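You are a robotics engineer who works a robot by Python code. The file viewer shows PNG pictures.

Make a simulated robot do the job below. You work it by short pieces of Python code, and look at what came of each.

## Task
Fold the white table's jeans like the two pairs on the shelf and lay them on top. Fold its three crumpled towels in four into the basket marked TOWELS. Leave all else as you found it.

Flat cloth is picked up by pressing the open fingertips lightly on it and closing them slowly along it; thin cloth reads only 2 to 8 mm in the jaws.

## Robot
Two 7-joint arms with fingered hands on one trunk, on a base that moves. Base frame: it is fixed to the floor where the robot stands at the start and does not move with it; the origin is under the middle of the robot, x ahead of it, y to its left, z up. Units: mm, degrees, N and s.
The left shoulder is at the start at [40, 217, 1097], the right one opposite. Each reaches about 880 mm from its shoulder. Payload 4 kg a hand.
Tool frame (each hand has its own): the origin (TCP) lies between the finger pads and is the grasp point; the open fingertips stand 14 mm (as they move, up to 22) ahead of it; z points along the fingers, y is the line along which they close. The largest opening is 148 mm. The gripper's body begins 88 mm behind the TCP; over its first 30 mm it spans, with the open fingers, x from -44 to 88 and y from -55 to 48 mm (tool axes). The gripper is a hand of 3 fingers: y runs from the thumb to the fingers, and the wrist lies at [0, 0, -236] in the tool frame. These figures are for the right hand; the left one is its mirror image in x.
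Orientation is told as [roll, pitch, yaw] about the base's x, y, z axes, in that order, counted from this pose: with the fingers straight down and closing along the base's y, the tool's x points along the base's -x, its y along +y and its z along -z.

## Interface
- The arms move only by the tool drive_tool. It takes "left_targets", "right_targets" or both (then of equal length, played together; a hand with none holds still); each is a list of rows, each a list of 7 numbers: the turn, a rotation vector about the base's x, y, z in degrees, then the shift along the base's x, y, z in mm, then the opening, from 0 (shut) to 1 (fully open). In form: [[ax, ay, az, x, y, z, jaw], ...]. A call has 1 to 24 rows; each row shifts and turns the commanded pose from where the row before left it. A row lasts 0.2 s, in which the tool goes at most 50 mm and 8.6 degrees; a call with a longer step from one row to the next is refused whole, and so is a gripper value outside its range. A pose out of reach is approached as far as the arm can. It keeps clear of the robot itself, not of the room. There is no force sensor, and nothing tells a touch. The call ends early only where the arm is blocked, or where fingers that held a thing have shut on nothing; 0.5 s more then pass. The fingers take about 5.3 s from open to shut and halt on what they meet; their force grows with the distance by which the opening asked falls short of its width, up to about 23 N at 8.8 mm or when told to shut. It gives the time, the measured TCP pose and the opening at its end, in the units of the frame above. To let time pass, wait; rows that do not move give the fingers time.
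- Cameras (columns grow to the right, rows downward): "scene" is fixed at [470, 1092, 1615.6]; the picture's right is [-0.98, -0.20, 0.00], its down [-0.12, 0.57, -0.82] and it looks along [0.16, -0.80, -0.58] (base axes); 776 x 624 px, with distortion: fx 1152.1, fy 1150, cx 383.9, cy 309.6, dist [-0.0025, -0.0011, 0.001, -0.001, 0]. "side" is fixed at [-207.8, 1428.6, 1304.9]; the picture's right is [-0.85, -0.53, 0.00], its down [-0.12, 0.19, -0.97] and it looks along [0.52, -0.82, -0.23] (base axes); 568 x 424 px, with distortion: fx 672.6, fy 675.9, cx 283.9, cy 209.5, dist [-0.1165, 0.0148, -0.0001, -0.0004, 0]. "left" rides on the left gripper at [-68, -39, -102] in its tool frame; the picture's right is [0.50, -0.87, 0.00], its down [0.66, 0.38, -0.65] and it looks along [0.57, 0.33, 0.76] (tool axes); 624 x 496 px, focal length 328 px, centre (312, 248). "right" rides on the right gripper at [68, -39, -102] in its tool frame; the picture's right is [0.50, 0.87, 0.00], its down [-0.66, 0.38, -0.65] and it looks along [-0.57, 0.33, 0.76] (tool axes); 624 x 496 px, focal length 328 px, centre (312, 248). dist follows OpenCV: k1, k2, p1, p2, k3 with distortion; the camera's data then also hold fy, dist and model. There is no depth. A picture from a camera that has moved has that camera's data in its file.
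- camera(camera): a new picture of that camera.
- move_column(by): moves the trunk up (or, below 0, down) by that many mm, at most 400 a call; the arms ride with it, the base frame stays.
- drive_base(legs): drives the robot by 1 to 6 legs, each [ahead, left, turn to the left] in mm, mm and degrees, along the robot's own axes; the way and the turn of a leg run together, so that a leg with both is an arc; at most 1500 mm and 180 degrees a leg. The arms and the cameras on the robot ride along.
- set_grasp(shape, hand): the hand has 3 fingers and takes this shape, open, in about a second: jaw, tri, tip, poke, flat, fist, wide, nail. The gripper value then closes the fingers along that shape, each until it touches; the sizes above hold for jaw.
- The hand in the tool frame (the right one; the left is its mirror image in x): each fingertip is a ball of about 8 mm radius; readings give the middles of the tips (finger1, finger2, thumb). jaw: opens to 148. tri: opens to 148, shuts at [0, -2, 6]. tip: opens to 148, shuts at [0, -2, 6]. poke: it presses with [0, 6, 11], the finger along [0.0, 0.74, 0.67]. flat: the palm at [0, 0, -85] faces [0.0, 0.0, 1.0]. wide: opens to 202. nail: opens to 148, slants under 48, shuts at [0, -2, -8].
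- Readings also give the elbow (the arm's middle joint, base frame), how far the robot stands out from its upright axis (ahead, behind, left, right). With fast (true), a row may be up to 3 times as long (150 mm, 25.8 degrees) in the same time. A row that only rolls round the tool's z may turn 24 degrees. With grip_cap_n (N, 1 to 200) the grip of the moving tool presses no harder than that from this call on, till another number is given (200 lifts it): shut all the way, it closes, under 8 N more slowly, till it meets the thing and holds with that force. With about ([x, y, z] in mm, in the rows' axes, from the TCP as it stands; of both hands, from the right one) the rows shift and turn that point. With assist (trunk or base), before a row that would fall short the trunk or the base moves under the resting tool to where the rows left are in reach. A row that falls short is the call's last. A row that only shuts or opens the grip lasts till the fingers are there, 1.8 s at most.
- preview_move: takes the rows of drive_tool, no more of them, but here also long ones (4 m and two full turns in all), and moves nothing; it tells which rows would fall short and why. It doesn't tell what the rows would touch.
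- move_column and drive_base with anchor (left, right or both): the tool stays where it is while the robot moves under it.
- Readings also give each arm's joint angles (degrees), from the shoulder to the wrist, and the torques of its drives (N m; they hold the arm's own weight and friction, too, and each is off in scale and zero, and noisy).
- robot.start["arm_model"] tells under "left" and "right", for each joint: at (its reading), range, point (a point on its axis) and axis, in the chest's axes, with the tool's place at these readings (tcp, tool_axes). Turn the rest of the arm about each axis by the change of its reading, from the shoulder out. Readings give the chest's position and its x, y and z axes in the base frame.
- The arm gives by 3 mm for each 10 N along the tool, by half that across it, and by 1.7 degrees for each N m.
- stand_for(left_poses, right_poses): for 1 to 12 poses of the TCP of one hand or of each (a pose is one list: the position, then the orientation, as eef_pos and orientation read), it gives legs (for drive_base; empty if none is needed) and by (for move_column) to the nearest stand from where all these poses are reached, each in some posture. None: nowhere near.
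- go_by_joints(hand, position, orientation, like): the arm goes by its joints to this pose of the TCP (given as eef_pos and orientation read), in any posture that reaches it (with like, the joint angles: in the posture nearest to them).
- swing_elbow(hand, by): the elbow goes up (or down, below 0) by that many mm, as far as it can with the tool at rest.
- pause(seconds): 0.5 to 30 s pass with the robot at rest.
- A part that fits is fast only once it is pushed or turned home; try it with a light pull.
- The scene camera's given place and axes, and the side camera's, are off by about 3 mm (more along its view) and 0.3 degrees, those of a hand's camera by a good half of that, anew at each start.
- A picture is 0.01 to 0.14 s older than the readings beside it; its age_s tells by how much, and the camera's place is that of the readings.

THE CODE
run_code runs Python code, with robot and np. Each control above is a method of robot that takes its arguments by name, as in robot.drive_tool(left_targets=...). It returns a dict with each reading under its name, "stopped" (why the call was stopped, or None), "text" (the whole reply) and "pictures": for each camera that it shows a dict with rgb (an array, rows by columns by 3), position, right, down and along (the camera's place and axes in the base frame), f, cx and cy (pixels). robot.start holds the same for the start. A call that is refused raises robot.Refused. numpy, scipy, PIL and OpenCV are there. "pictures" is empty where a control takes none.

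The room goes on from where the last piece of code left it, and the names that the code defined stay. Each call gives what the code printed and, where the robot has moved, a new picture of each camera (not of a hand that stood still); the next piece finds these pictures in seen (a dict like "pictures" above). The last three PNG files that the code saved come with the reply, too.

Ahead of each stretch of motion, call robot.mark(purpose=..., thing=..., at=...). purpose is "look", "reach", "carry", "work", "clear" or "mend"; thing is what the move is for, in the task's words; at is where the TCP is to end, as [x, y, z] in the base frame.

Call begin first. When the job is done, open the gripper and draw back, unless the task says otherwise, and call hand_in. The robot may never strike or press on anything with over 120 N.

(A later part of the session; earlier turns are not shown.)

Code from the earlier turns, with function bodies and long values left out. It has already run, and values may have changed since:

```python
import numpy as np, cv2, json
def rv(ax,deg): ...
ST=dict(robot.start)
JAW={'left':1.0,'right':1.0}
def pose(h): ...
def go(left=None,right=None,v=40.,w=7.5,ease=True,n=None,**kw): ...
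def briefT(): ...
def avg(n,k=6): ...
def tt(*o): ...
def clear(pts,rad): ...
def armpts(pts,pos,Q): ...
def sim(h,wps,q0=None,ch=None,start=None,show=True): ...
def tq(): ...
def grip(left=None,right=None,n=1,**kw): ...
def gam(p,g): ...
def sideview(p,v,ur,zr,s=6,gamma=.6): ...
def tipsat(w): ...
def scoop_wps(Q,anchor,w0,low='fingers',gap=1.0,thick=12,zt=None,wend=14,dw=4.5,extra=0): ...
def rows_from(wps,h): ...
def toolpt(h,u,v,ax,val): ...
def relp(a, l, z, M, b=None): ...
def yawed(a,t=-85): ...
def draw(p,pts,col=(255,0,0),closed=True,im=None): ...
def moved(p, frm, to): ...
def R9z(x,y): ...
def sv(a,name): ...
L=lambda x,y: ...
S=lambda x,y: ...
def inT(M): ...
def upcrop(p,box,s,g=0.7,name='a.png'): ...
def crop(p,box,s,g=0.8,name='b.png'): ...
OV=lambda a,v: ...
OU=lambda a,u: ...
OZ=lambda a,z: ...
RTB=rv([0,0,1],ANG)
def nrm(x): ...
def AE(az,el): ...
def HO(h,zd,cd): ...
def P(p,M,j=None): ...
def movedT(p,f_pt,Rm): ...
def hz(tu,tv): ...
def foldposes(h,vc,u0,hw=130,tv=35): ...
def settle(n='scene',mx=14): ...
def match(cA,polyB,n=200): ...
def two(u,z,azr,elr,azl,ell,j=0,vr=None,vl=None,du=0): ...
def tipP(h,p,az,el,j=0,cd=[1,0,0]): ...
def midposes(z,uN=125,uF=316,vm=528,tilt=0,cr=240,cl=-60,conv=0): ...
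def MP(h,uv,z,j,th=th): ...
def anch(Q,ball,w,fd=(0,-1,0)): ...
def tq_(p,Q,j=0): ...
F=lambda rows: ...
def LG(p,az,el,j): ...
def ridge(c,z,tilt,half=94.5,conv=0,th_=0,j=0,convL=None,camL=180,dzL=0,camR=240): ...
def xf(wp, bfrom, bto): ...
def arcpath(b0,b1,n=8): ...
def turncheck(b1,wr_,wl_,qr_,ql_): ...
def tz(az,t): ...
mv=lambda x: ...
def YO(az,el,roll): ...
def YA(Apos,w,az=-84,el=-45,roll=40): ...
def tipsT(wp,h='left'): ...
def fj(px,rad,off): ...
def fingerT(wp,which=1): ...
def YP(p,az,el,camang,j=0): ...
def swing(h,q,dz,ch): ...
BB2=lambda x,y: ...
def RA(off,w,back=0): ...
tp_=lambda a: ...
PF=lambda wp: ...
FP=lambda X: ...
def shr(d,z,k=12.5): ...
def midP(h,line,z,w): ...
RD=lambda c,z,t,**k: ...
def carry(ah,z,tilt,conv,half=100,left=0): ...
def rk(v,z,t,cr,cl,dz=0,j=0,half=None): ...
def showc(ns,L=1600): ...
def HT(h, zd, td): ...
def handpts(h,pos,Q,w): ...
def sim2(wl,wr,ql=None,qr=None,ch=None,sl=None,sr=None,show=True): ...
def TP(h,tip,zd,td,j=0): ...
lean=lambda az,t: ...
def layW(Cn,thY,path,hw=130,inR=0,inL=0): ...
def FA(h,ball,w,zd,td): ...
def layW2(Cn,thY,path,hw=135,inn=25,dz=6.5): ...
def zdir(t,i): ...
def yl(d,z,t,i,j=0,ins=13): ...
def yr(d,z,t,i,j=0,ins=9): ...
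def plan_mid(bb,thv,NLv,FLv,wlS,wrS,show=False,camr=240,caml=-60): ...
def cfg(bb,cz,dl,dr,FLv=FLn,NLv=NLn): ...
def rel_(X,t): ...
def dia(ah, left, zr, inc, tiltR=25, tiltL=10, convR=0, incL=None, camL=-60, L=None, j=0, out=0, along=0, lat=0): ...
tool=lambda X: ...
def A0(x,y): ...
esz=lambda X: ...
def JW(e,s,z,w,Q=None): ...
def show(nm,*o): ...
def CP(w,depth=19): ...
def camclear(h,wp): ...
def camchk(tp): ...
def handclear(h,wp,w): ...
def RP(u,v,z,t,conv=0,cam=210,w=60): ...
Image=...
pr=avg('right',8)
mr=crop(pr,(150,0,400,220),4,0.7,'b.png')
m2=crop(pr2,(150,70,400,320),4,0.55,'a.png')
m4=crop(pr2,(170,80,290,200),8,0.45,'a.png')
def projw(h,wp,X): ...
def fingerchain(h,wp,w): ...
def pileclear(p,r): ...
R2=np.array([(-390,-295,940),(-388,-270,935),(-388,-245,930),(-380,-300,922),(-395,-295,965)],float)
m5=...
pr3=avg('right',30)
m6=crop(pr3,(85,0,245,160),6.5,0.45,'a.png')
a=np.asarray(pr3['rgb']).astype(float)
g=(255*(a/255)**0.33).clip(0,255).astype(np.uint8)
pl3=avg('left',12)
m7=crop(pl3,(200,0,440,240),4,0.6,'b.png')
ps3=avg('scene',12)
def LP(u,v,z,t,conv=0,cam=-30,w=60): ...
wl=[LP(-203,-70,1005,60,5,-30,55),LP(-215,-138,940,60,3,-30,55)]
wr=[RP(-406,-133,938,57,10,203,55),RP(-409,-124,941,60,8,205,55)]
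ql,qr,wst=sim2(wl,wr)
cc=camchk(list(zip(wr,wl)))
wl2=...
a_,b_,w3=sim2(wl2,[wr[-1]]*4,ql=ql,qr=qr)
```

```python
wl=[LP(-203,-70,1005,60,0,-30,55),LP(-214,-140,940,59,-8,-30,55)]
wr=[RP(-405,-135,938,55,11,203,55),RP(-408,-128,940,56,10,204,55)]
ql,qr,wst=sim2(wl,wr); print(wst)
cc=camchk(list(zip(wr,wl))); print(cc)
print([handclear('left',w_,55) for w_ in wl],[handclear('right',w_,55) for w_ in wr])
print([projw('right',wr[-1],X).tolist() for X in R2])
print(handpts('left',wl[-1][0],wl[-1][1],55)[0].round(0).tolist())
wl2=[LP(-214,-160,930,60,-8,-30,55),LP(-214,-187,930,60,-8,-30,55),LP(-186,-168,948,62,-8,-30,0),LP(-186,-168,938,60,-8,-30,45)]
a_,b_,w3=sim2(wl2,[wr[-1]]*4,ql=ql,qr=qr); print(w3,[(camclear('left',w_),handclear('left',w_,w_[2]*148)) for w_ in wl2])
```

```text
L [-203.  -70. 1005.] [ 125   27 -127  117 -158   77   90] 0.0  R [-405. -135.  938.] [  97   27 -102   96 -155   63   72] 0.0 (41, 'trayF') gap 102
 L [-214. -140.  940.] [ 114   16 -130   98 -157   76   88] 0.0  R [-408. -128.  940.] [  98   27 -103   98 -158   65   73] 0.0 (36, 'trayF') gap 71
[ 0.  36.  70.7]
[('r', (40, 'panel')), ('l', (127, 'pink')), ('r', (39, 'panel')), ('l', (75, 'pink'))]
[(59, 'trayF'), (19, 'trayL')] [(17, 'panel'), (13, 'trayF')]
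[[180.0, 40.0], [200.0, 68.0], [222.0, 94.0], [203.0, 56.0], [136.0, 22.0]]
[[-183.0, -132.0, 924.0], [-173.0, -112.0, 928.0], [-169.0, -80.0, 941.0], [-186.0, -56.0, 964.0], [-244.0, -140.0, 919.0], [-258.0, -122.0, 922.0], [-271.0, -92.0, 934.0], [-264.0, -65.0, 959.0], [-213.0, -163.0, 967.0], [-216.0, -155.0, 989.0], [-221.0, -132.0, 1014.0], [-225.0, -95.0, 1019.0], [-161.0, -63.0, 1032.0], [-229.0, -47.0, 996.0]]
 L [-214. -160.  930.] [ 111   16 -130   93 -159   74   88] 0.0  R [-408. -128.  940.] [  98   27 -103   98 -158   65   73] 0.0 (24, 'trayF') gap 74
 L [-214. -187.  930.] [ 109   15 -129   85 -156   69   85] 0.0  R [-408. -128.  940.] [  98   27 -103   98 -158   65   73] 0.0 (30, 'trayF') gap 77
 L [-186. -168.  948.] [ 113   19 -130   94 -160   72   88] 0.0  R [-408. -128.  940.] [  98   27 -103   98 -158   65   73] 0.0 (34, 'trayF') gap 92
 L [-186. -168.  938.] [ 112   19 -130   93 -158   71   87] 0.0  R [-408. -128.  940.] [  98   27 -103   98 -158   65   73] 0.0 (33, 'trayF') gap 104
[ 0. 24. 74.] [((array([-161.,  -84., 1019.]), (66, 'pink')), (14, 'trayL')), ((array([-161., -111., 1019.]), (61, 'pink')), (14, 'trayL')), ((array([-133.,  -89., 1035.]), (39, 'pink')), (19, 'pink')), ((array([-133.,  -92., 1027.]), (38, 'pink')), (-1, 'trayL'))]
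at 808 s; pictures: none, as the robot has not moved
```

```python
robot.mark(purpose='mend',thing='yellow towel (front left corner of its fold)',at=list(map(float,wl2[1][0])))
go(left=wl,right=wr,v=18,w=5); briefT()
pl4=avg('left',12); pr4=avg('right',12); ps4=avg('scene',8)
m9=crop(pl4,(200,0,500,300),3.4,0.55,'a.png'); m10=crop(pr4,(90,0,400,370),2.7,0.5,'b.png'); m11=crop(ps4,(616,0,776,140),6,0.7,'c.png')
```

```text
left T [-214.1 -140.   940.3] rpyT [-59.2  -4.8   6.6] open 54.4 elbowT [ -33.4  176.2 1206. ] q [114.9, 16.4, -129.9, 98.9, -157.6, 77.0, 88.1]
right T [-408.6 -128.   940.4] rpyT [-56.1 -10.    5.3] open 55.4 elbowT [-691.8  199.9 1120. ] q [99.2, 27.9, -103.6, 99.7, -158.4, 65.8, 73.7]
baseT [-315.8  561.7  -92.5] chest z 1072.7 t 810.7 stopped None
at 811 s; pictures: scene, right, left, side, a.png, b.png, c.png
```

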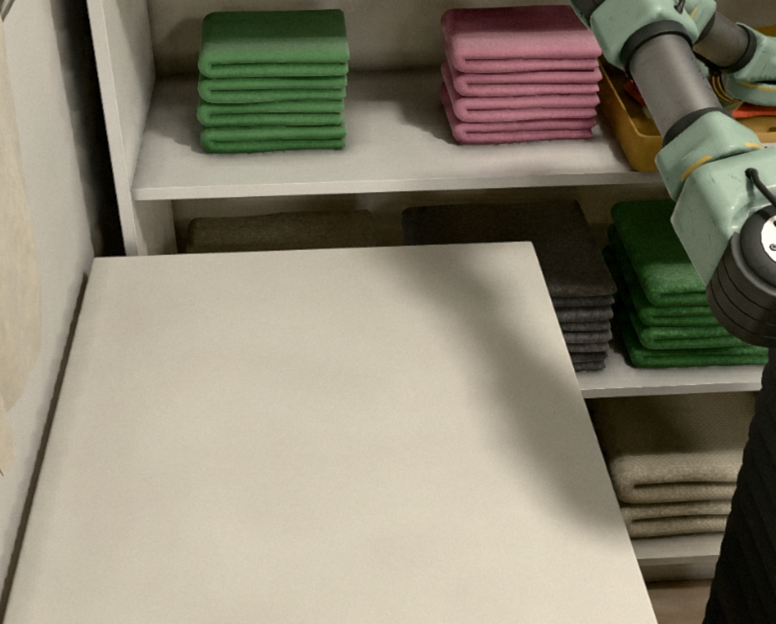

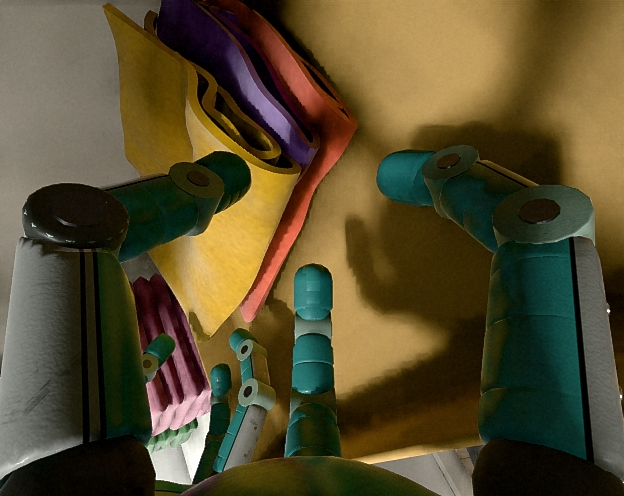

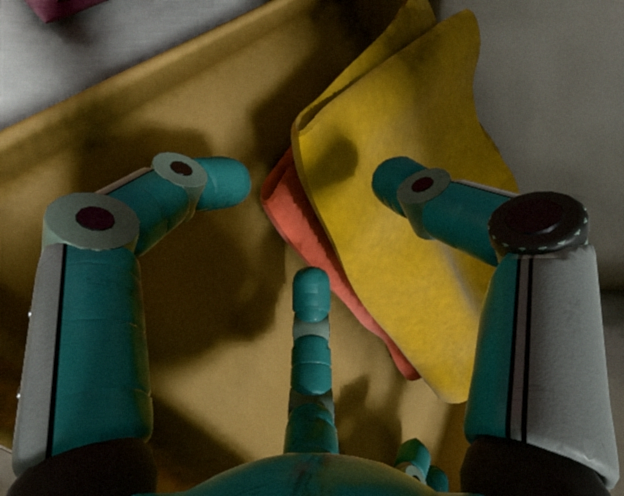

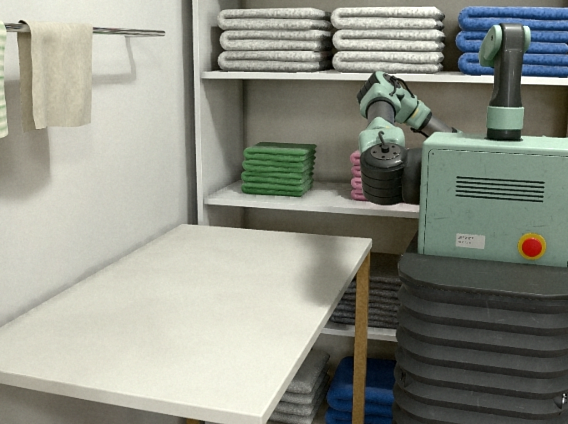

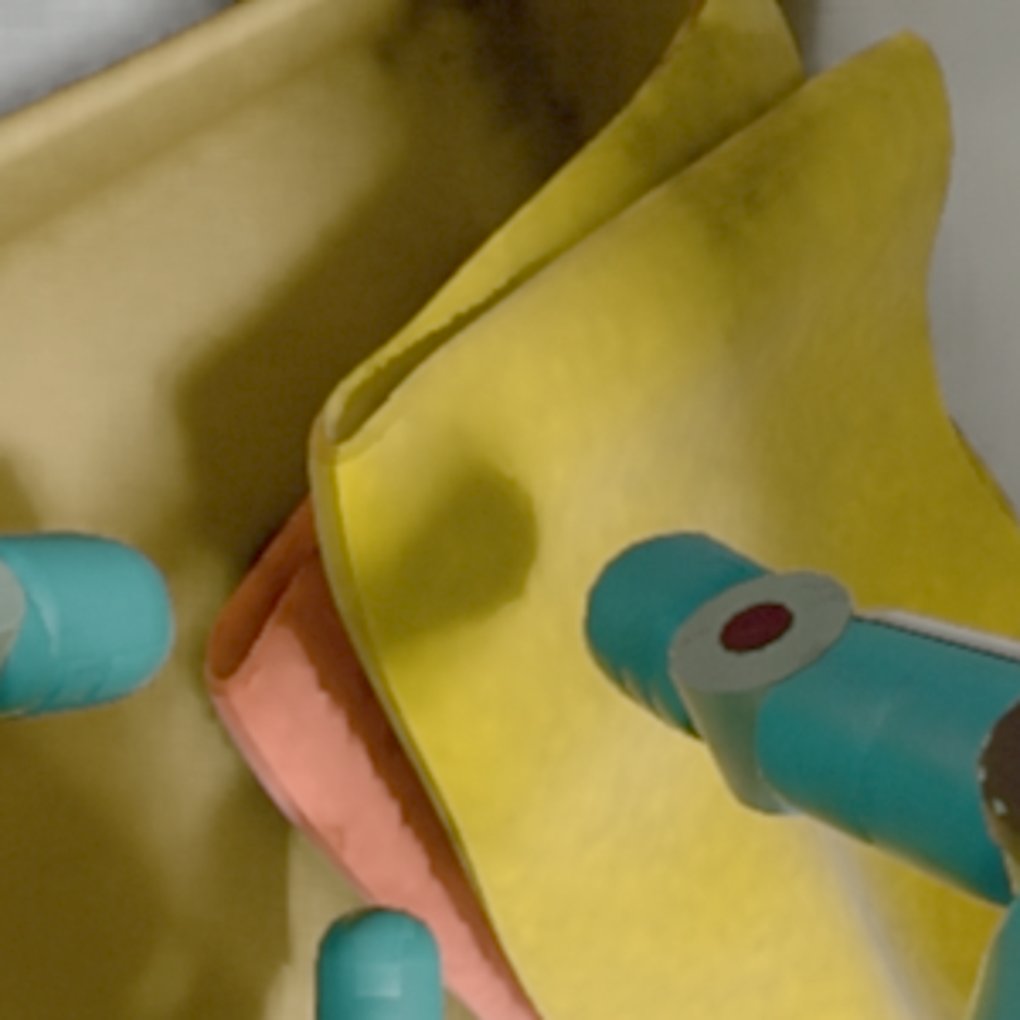

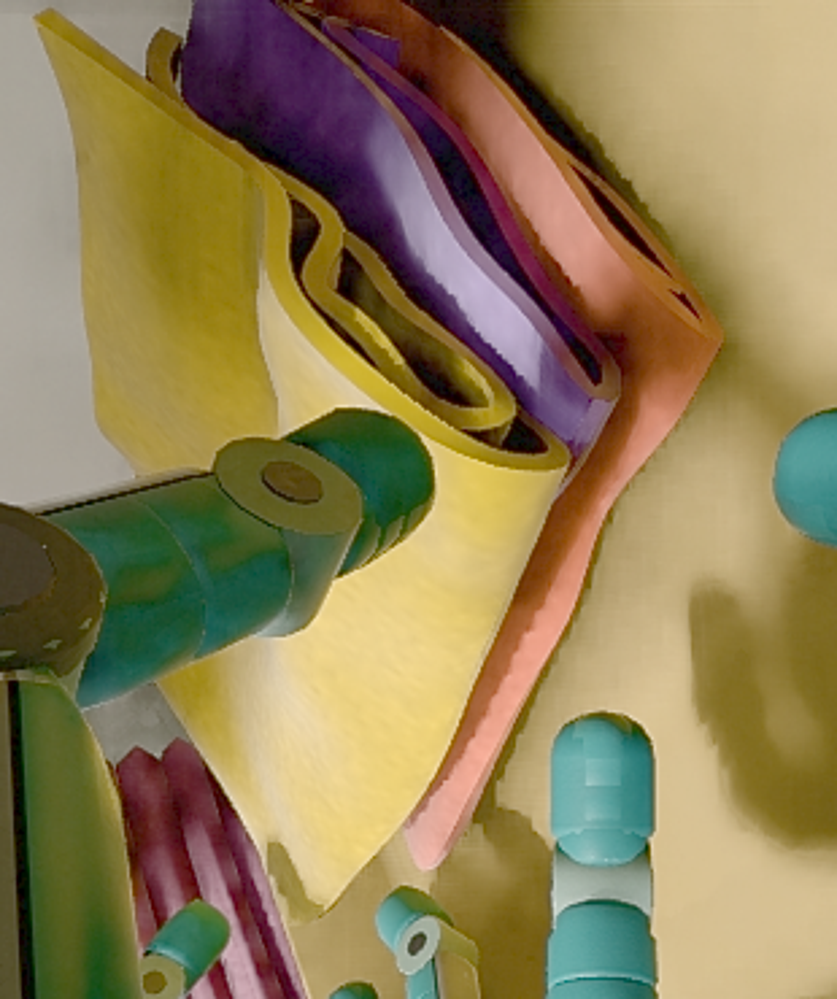

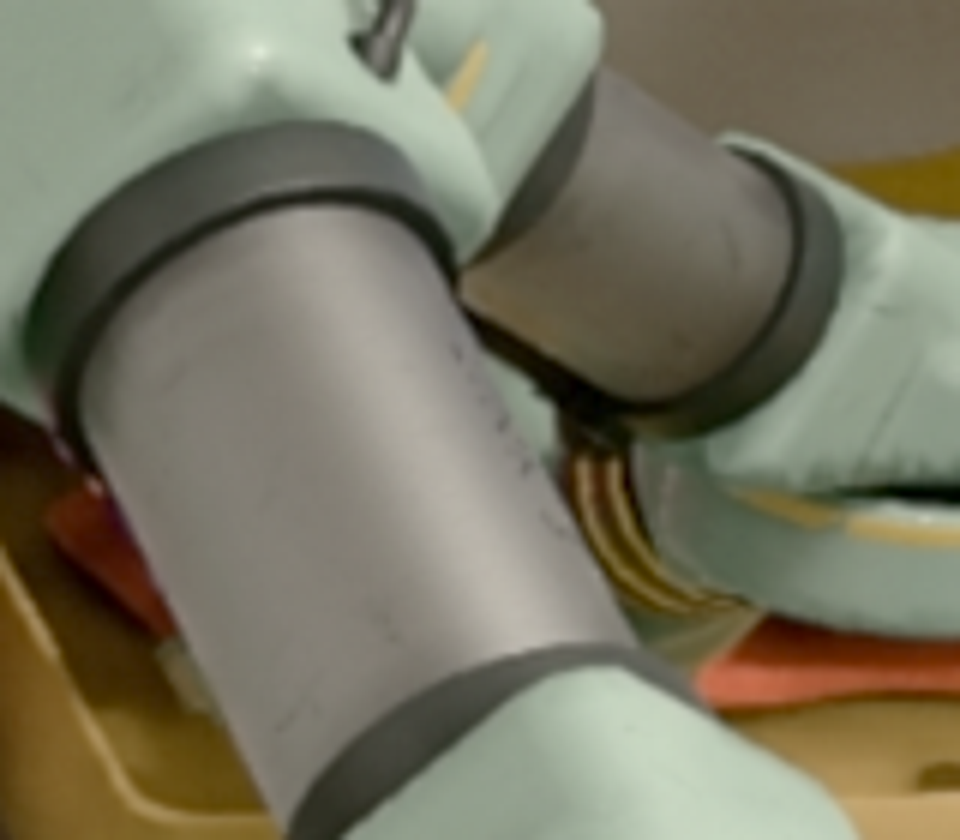

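```python
print('top corner',tt(m9(337,455),m7(238,246)),tt(m9(337,455),m10(318,918)))
print('lip corner',tt(m9(312,440),m7(212,232)))
print('orange FL',tt(m9(218,685),m7(160,400),m10(430,868)))
print('far-left top',tt(m9(915,35),m10(100,425)))
Bf=m10
for c in [(315,510),(340,600),(400,740),(470,880),(535,1010)]:
    print('lip',c,match(m9(*c),[(322,915),(380,850),(410,812),(430,780),(455,725),(480,670),(520,580),(560,490)]))
print('purple FL',[OZ(m7(208,280),z) for z in (900,908,916)])
print('lower far-left',[OZ(m9(735,0),z) for z in (930,940,950)],[OZ(mr(80,372),z) for z in (930,940,950)])
print(ST['left_fingertips'])
```

```text
top corner (array([-182.6, -159.9,  940.1]), [0.3, 0.3]) (array([-184.9, -166.8,  929.2]), [2.9, 2.9])
lip corner (array([-183. , -175.5,  922.7]), [0.5, 0.5])
orange FL (array([-207.2, -162.3,  891.6]), [0.9, 0.7, 0.3])
far-left top (array([-201.6, -390.6,  945.5]), [2.8, 2.8])
lip (315, 510) (array([-189. , -164.3,  927. ]), [0.3, 0.3])
lip (340, 600) (array([-202.3, -166.5,  920.1]), [0.0, 0.0])
lip (400, 740) (array([-226.5, -167. ,  914.3]), [0.0, 0.0])
lip (470, 880) (array([-258.9, -170.8,  905.8]), [0.0, 0.0])
lip (535, 1010) (array([-274.5, -157.2,  919.8]), [1.3, 1.3])
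purple FL [array([-196., -192.,  900.]), array([-193., -183.,  908.]), array([-191., -174.,  916.])]
lower far-left [array([-173., -333.,  930.]), array([-172., -306.,  940.]), array([-170., -280.,  950.])] [array([-143., -347.,  930.]), array([-157., -330.,  940.]), array([-170., -312.,  950.])]
[[-29.6, 17.1, 5.5], [30.8, 18.5, 6.4], [-0.3, -35.1, 5.9]]
at 811 s; pictures: none, as the robot has not moved
```

```python
wl=[LP(-209,-149,928,60,-8,-30,55),LP(-208,-168,927,60,-8,-30,55),LP(-208,-181,931,60,-8,-30,55)]
pR=pose('right'); Rh=(pR[0],pR[1],JAW['right'])
ql,qr,wst=sim2(wl,[Rh]*3); print(wst,[handclear('left',w_,55) for w_ in wl])
print([handpts('left',w_[0],w_[1],55)[0][[0,4,8]].round(0).tolist() for w_ in wl])
if wst[0]<3 and min(handclear('left',w_,55)[0] for w_ in wl)>4:
    go(left=wl,v=8,w=4); briefT()
    pl5=avg('left',6); m12=crop(pl5,(200,60,460,320),3.6,0.55,'a.png')
    grip(left=0,n=2); briefT(); print(ST['left_fingertips'])
    pl6=avg('left',6); m13=crop(pl6,(200,60,460,320),3.6,0.55,'b.png')
    pr6=avg('right',8); m14=crop(pr6,(90,0,400,400),2.5,0.5,'c.png')
```

```text
L [-209. -149.  928.] [ 112   17 -130   96 -160   75   90] 0.0  R [-409. -128.  940.] [  99   27 -104   99 -158   65   73] 0.1 (22, 'trayF') gap 79
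 L [-208. -168.  927.] [ 111   16 -130   91 -159   72   88] 0.0  R [-409. -128.  940.] [  99   27 -104   99 -158   65   73] 0.1 (22, 'trayF') gap 81
 L [-208. -181.  931.] [ 110   16 -129   88 -157   70   86] 0.0  R [-409. -128.  940.] [  99   27 -104   99 -158   65   73] 0.1 (29, 'trayF') gap 83
[ 0.1 22.  79.1] [(9, 'trayL'), (8, 'trayL'), (9, 'trayL')]
[[[-178.0, -142.0, 912.0], [-239.0, -149.0, 907.0], [-208.0, -172.0, 956.0]], [[-177.0, -161.0, 911.0], [-238.0, -168.0, 906.0], [-207.0, -191.0, 955.0]], [[-177.0, -174.0, 915.0], [-238.0, -181.0, 910.0], [-207.0, -204.0, 959.0]]]
left T [-208.6 -181.5  931. ] rpyT [-60.1  -4.1   7.1] open 54.4 elbowT [ -37.3  165.9 1180. ] q [110.4, 15.9, -128.4, 88.8, -157.1, 71.6, 85.6]
right T [-408.6 -128.1  940.3] rpyT [-56.  -10.    5.3] open 55.4 elbowT [-691.8  199.9 1120. ] q [99.1, 27.9, -103.5, 99.7, -158.4, 65.8, 73.7]
baseT [-315.8  561.7  -92.5] chest z 1072.7 t 812.8 stopped None
left T [-208.3 -181.   930.5] rpyT [-60.2  -4.    7. ] open 8.6 elbowT [ -38.3  166.1 1183. ] q [110.8, 15.7, -129.3, 89.1, -156.9, 71.0, 86.6]
right T [-408.8 -128.   940.2] rpyT [-56.  -10.    5.3] open 55.4 elbowT [-691.8  199.9 1120. ] q [99.2, 27.9, -103.5, 99.7, -158.3, 65.8, 73.7]
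baseT [-315.8  561.7  -92.5] chest z 1072.3 t 815.9 stopped None
[[-13.6, 8.5, 6.0], [12.3, 9.9, 5.3], [-0.8, -9.9, 6.5]]
at 816 s; pictures: scene, left, side, a.png, b.png, c.png
```

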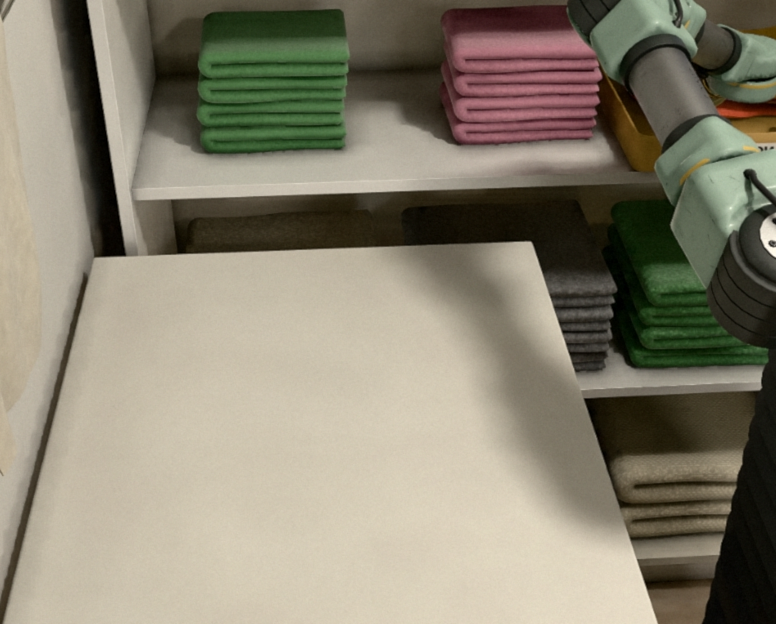

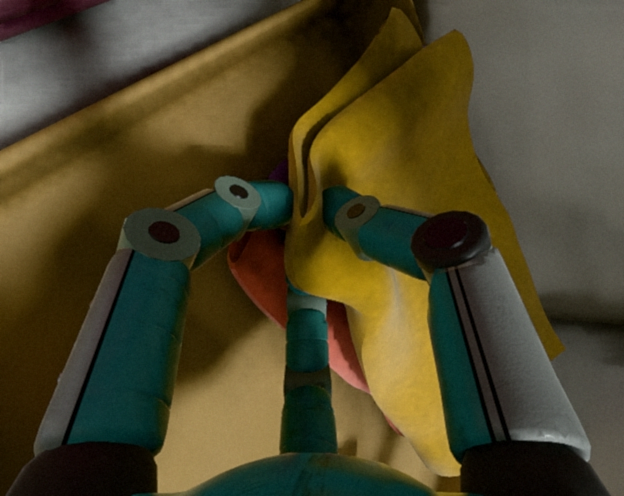

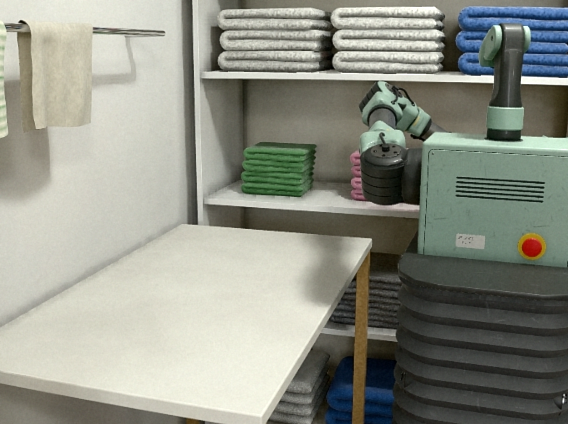

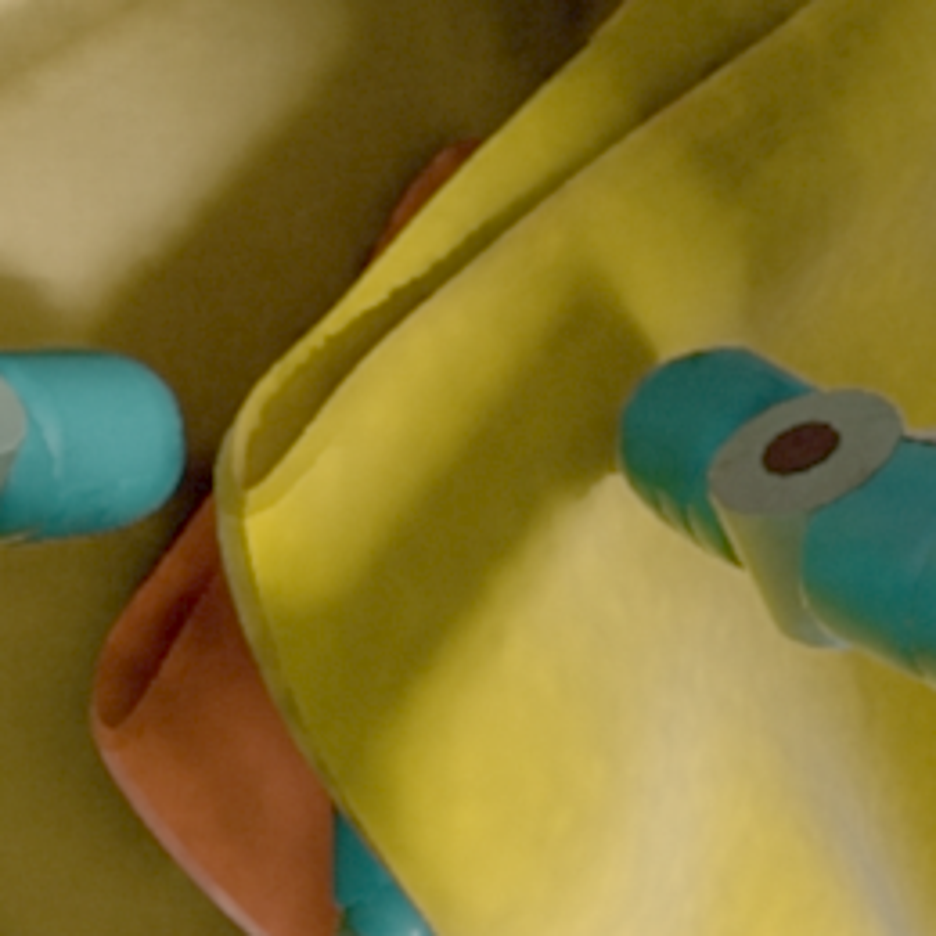

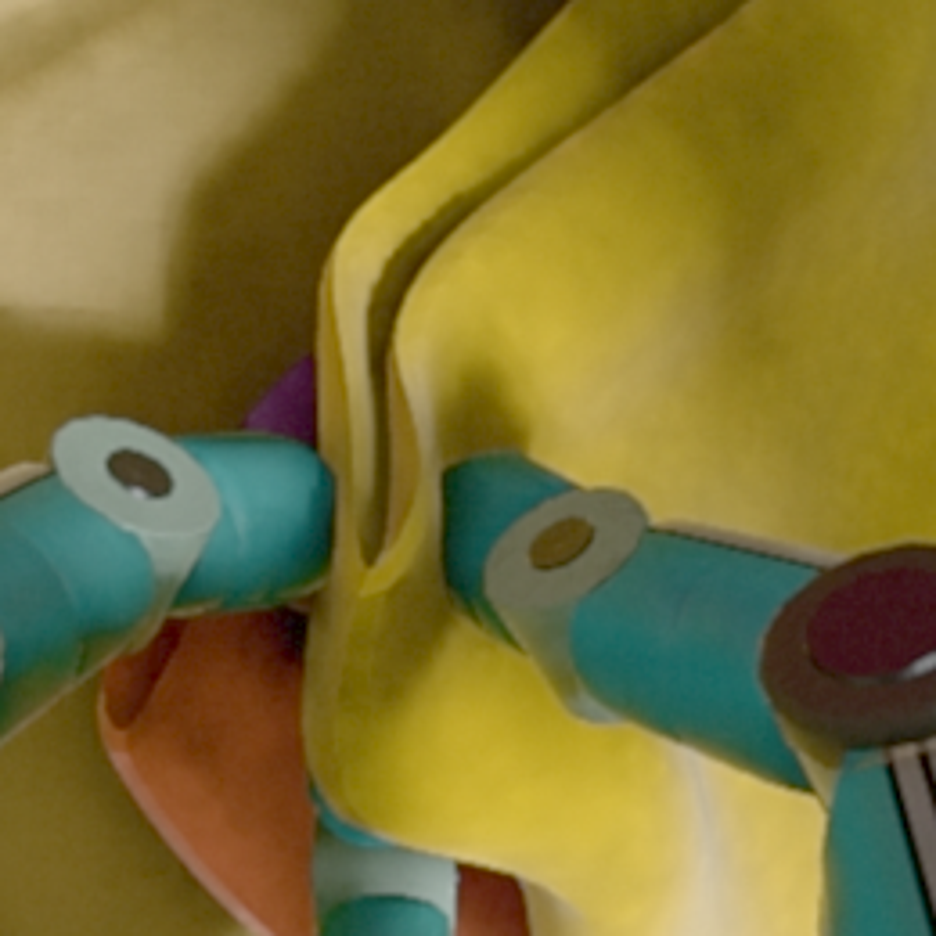

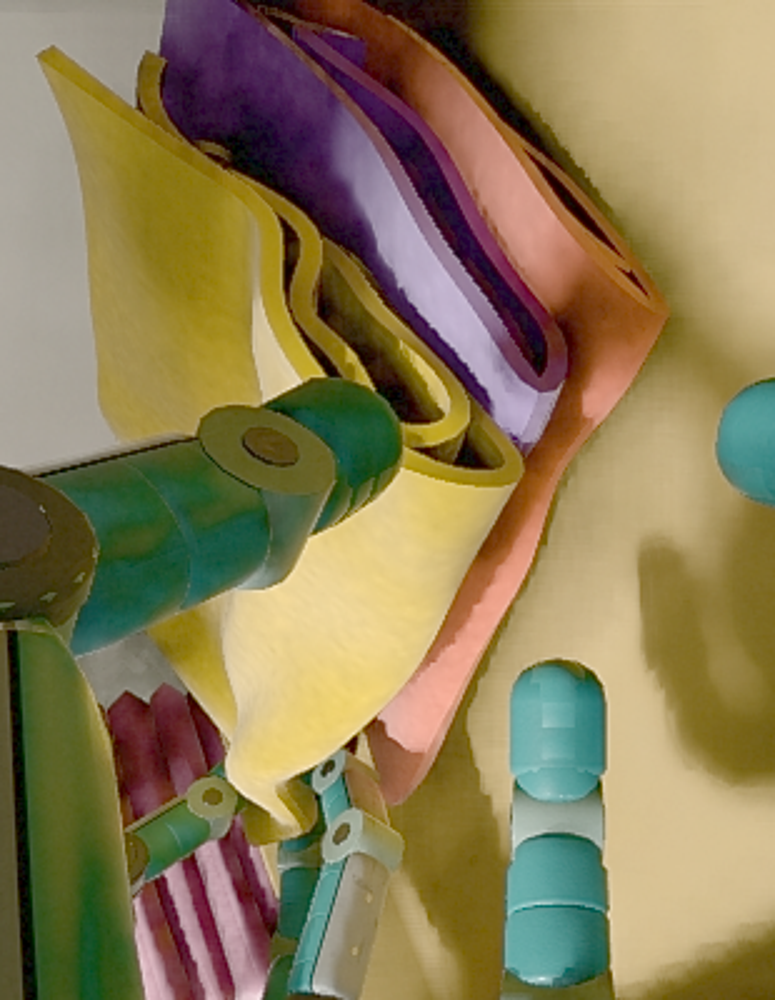

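```python
wl=[LP(-204,-178,941,61,-8,-30,0),LP(-190,-164,945,62,-8,-30,0)]
ql,qr,wst=sim2(wl,[Rh]*2); print(wst,[(camclear('left',w_)[1],handclear('left',w_,9)) for w_ in wl])
print(handpts('right',*pose('right'),55)[0][[0,4,8]].round(0).tolist())
if wst[0]<3:
    robot.mark(purpose='mend',thing='yellow towel (draw it straight)',at=list(map(float,wl[-1][0])))
    go(left=wl,v=6,w=4); briefT()
    pl7=avg('left',6); m15=crop(pl7,(180,0,600,480),2.1,0.55,'a.png')
    pr7=avg('right',12); m16=crop(pr7,(90,0,330,240),4.2,0.45,'b.png')
```

```text
L [-204. -178.  941.] [ 111   17 -129   90 -158   71   87] 0.1  R [-409. -128.  940.] [  99   27 -104   99 -158   65   73] 0.1 (36, 'trayF') gap 89
 L [-190. -164.  945.] [ 113   19 -131   95 -161   73   89] 0.0  R [-409. -128.  940.] [  99   27 -104   99 -158   65   73] 0.1 (36, 'trayF') gap 101
[ 0.1 36.  88.9] [((52, 'pink'), (28, 'trayL')), ((45, 'pink'), (21, 'trayL'))]
[[-376.0, -120.0, 928.0], [-436.0, -126.0, 917.0], [-411.0, -153.0, 966.0]]
left T [-189.7 -164.4  945.1] rpyT [-62.1  -4.2   7. ] open 8.3 elbowT [ -16.9  175.8 1196. ] q [113.6, 19.0, -130.4, 96.0, -161.2, 74.0, 88.7]
right T [-408.7 -128.1  940.3] rpyT [-56.  -10.    5.3] open 55.4 elbowT [-691.8  199.9 1120. ] q [99.2, 27.9, -103.5, 99.7, -158.3, 65.8, 73.7]
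baseT [-315.8  561.7  -92.5] chest z 1072.4 t 818.1 stopped None
at 826 s; pictures: scene, left, side, a.png, b.png
```

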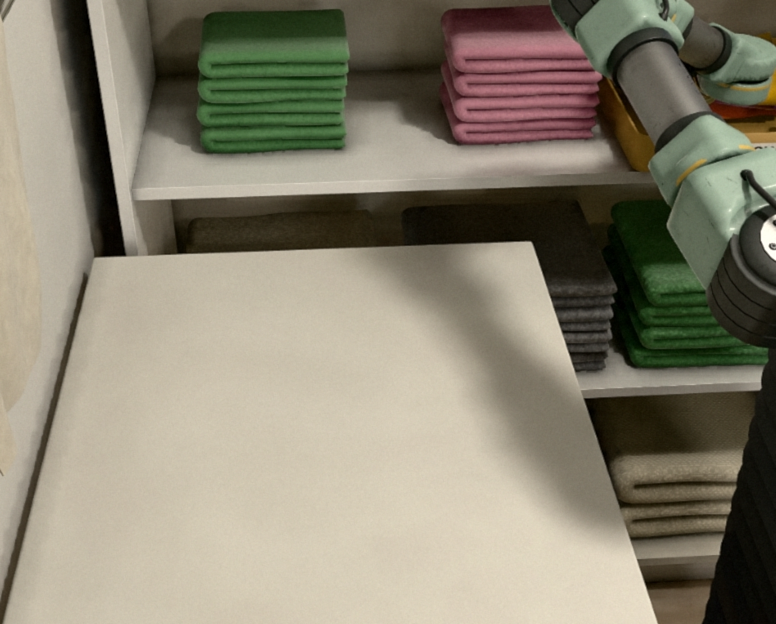

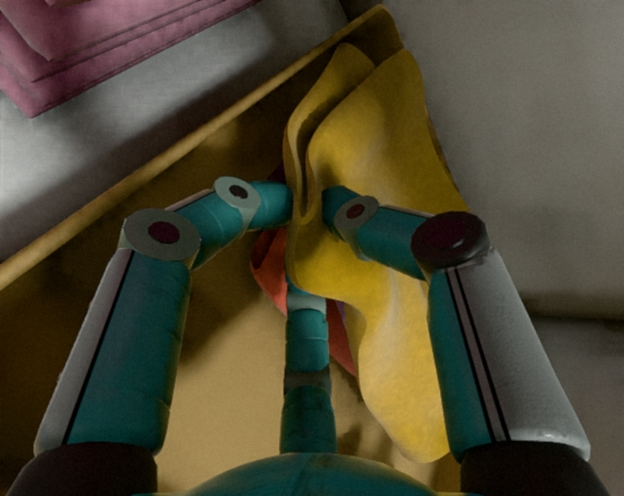

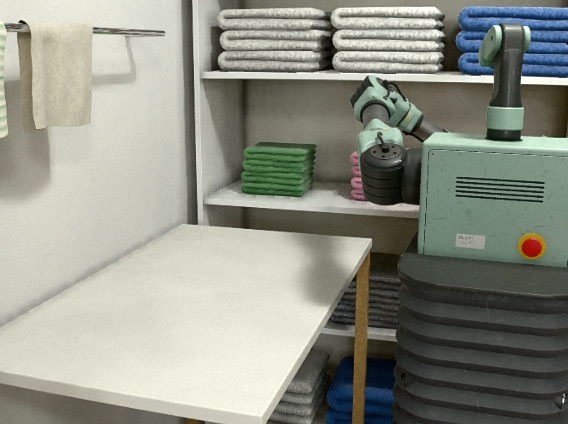

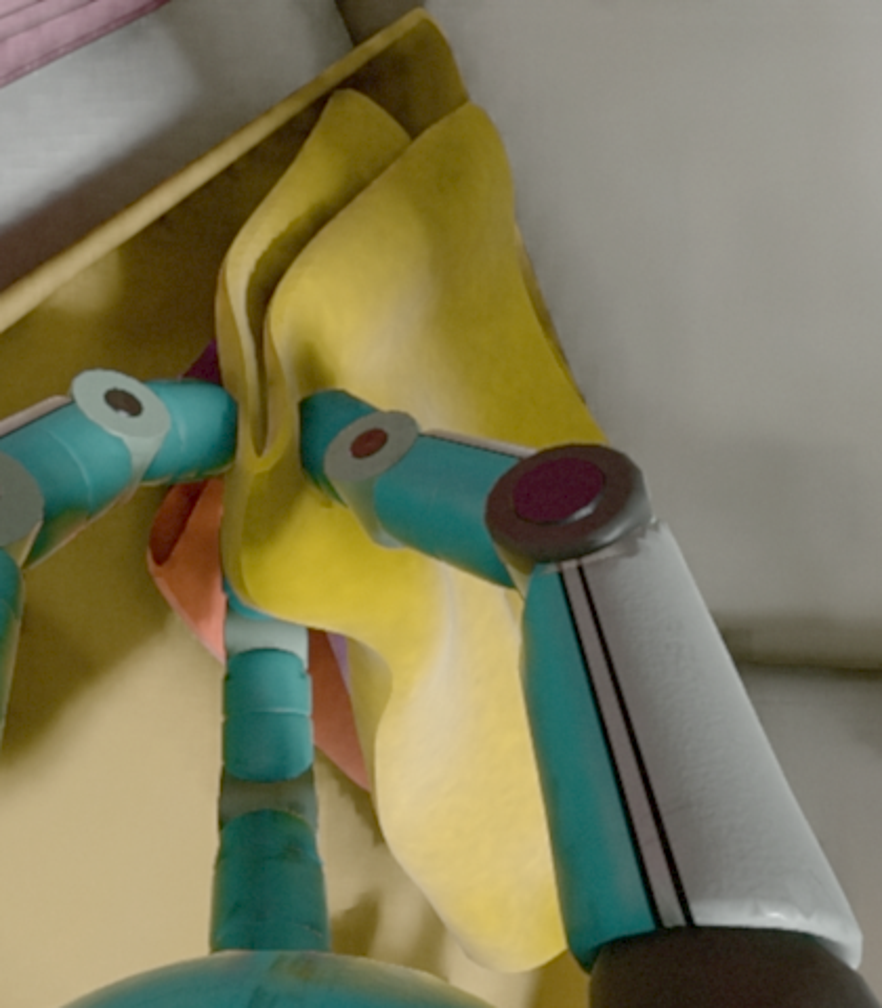

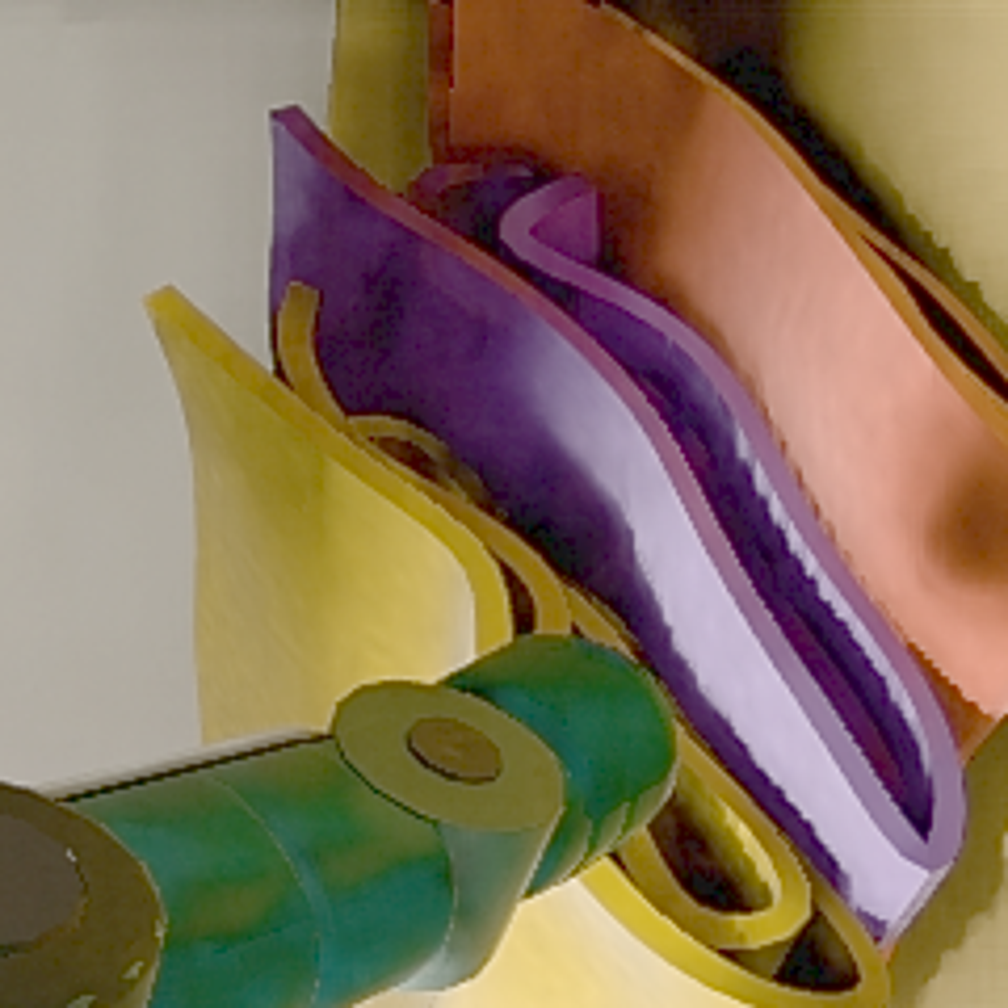

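```python
pr7=avg('right',16); m17=crop(pr7,(90,0,400,400),2.5,0.5,'a.png'); m18=crop(pr7,(150,250,330,430),5.5,0.5,'b.png')
pl7=avg('left',12); m19=crop(pl7,(220,110,420,400),3.5,0.45,'c.png')
print('purple fold R',[OZ(m16(935,865),z) for z in (895,901,907)])
print('purple corner',[OZ(m16(285,112),z) for z in (920,927,935)])
print('purple low corner',[OZ(m16(592,180),z) for z in (890,897)])
print('yellow top corner',[OZ(m16(160,295),z) for z in (970,980)])
print('yellow loop',[OZ(m16(400,420),z) for z in (920,930,940)])
```

```text
purple fold R [array([-368., -169.,  895.]), array([-374., -165.,  901.]), array([-381., -160.,  907.])]
purple corner [array([-339., -411.,  920.]), array([-350., -386.,  927.]), array([-364., -358.,  935.])]
purple low corner [array([-377., -329.,  890.]), array([-384., -314.,  897.])]
yellow top corner [array([-368., -288.,  970.]), array([-396., -241.,  980.])]
yellow loop [array([-327., -323.,  920.]), array([-345., -297.,  930.]), array([-362., -271.,  940.])]
at 826 s; pictures: a.png, b.png, c.png
```

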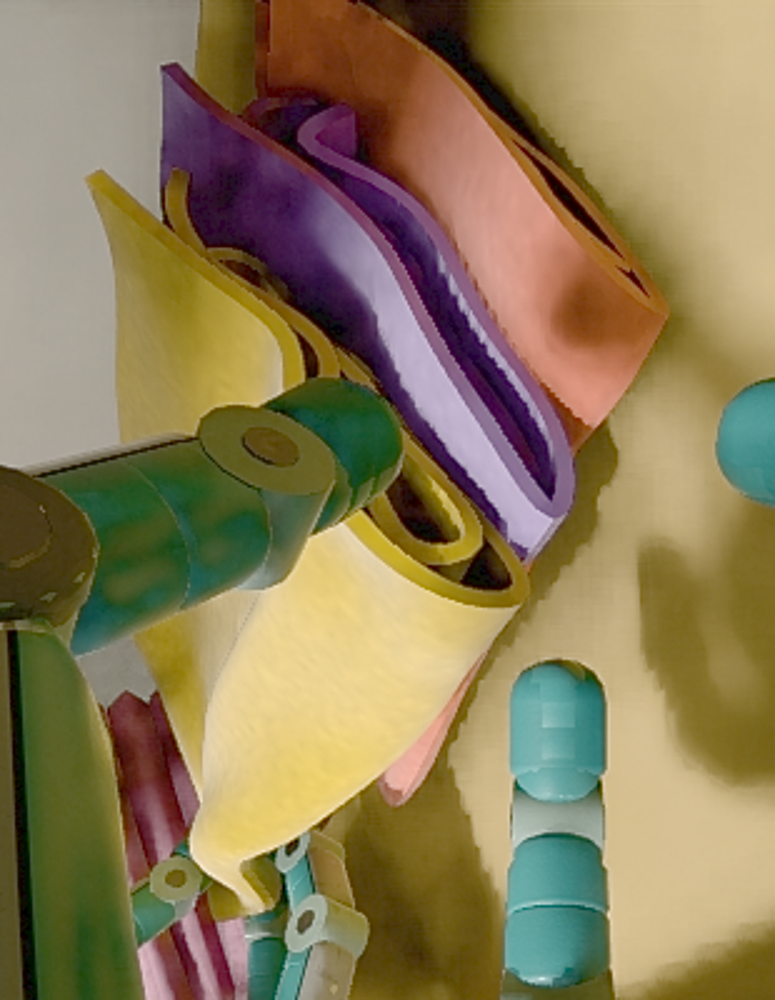

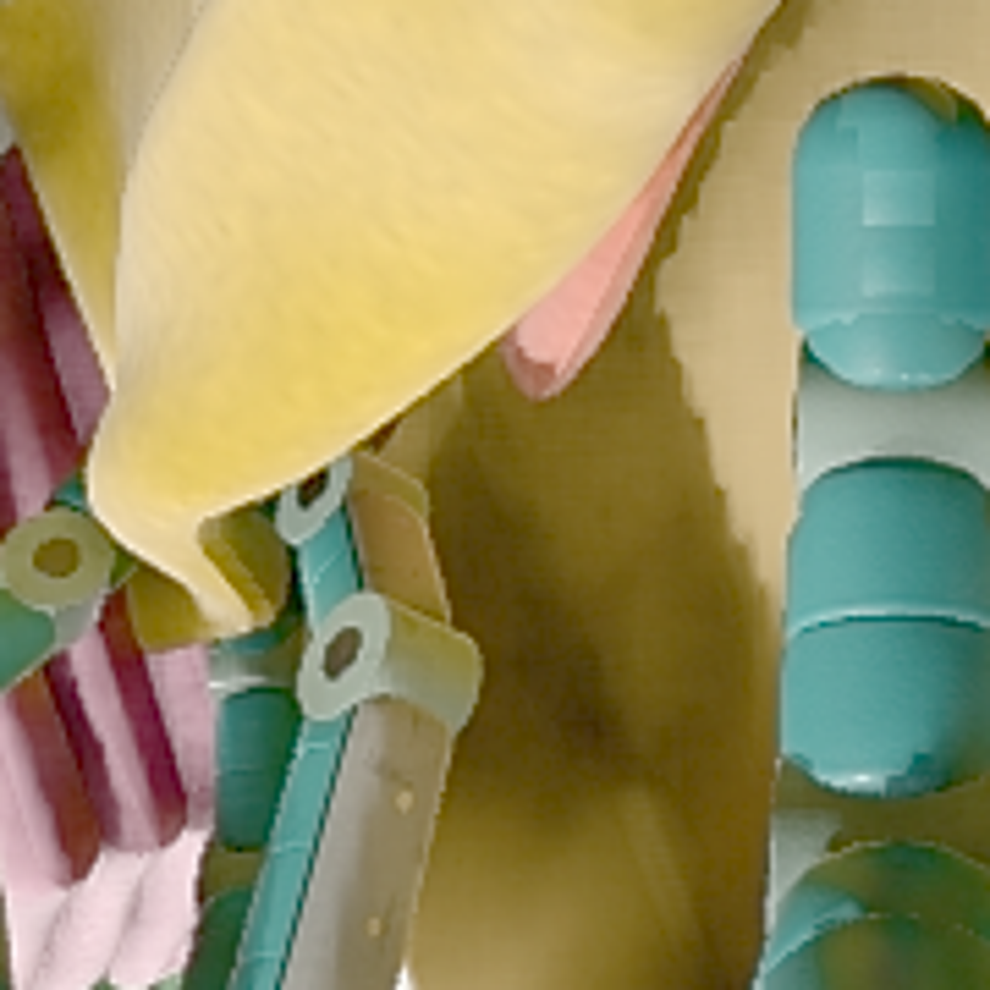

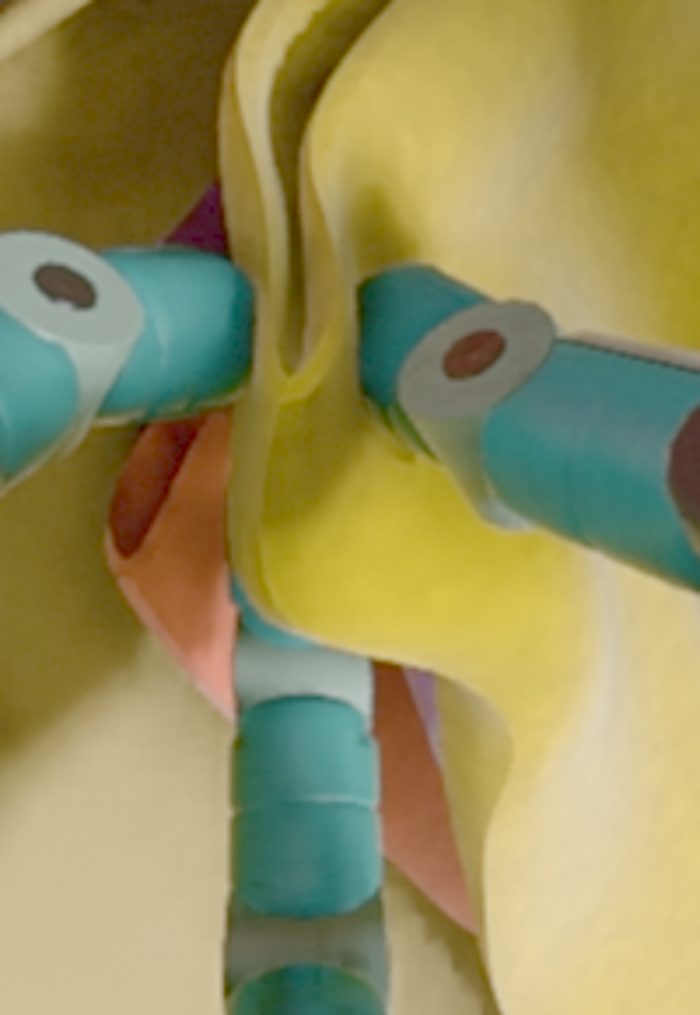

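```python
import linecache,re
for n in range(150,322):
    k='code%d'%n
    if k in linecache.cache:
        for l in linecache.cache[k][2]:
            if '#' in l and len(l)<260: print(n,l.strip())
a1=crop(pl5,(330,0,530,120),5,0.55,'a.png')
a2=crop(pr,(150,40,260,160),8,0.5,'b.png')
a3=crop(pl4,(330,0,530,120),5,0.55,'c.png')
```

```text
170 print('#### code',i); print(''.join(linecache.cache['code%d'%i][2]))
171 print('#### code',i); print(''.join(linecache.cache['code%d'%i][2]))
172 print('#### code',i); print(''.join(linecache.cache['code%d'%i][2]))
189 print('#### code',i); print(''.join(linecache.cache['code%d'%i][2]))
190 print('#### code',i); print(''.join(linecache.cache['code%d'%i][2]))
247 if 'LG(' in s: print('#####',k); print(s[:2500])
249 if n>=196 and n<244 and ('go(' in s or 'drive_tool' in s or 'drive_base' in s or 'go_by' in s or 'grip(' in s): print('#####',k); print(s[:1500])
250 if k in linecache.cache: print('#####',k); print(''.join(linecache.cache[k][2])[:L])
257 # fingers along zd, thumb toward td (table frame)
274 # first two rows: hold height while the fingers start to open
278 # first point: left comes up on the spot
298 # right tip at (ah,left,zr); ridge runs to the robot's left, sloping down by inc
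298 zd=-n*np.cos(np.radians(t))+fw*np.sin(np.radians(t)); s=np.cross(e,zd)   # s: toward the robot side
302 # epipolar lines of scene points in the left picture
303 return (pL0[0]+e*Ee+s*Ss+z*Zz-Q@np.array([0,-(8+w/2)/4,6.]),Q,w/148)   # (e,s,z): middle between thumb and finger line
at 826 s; pictures: a.png, b.png, c.png
```

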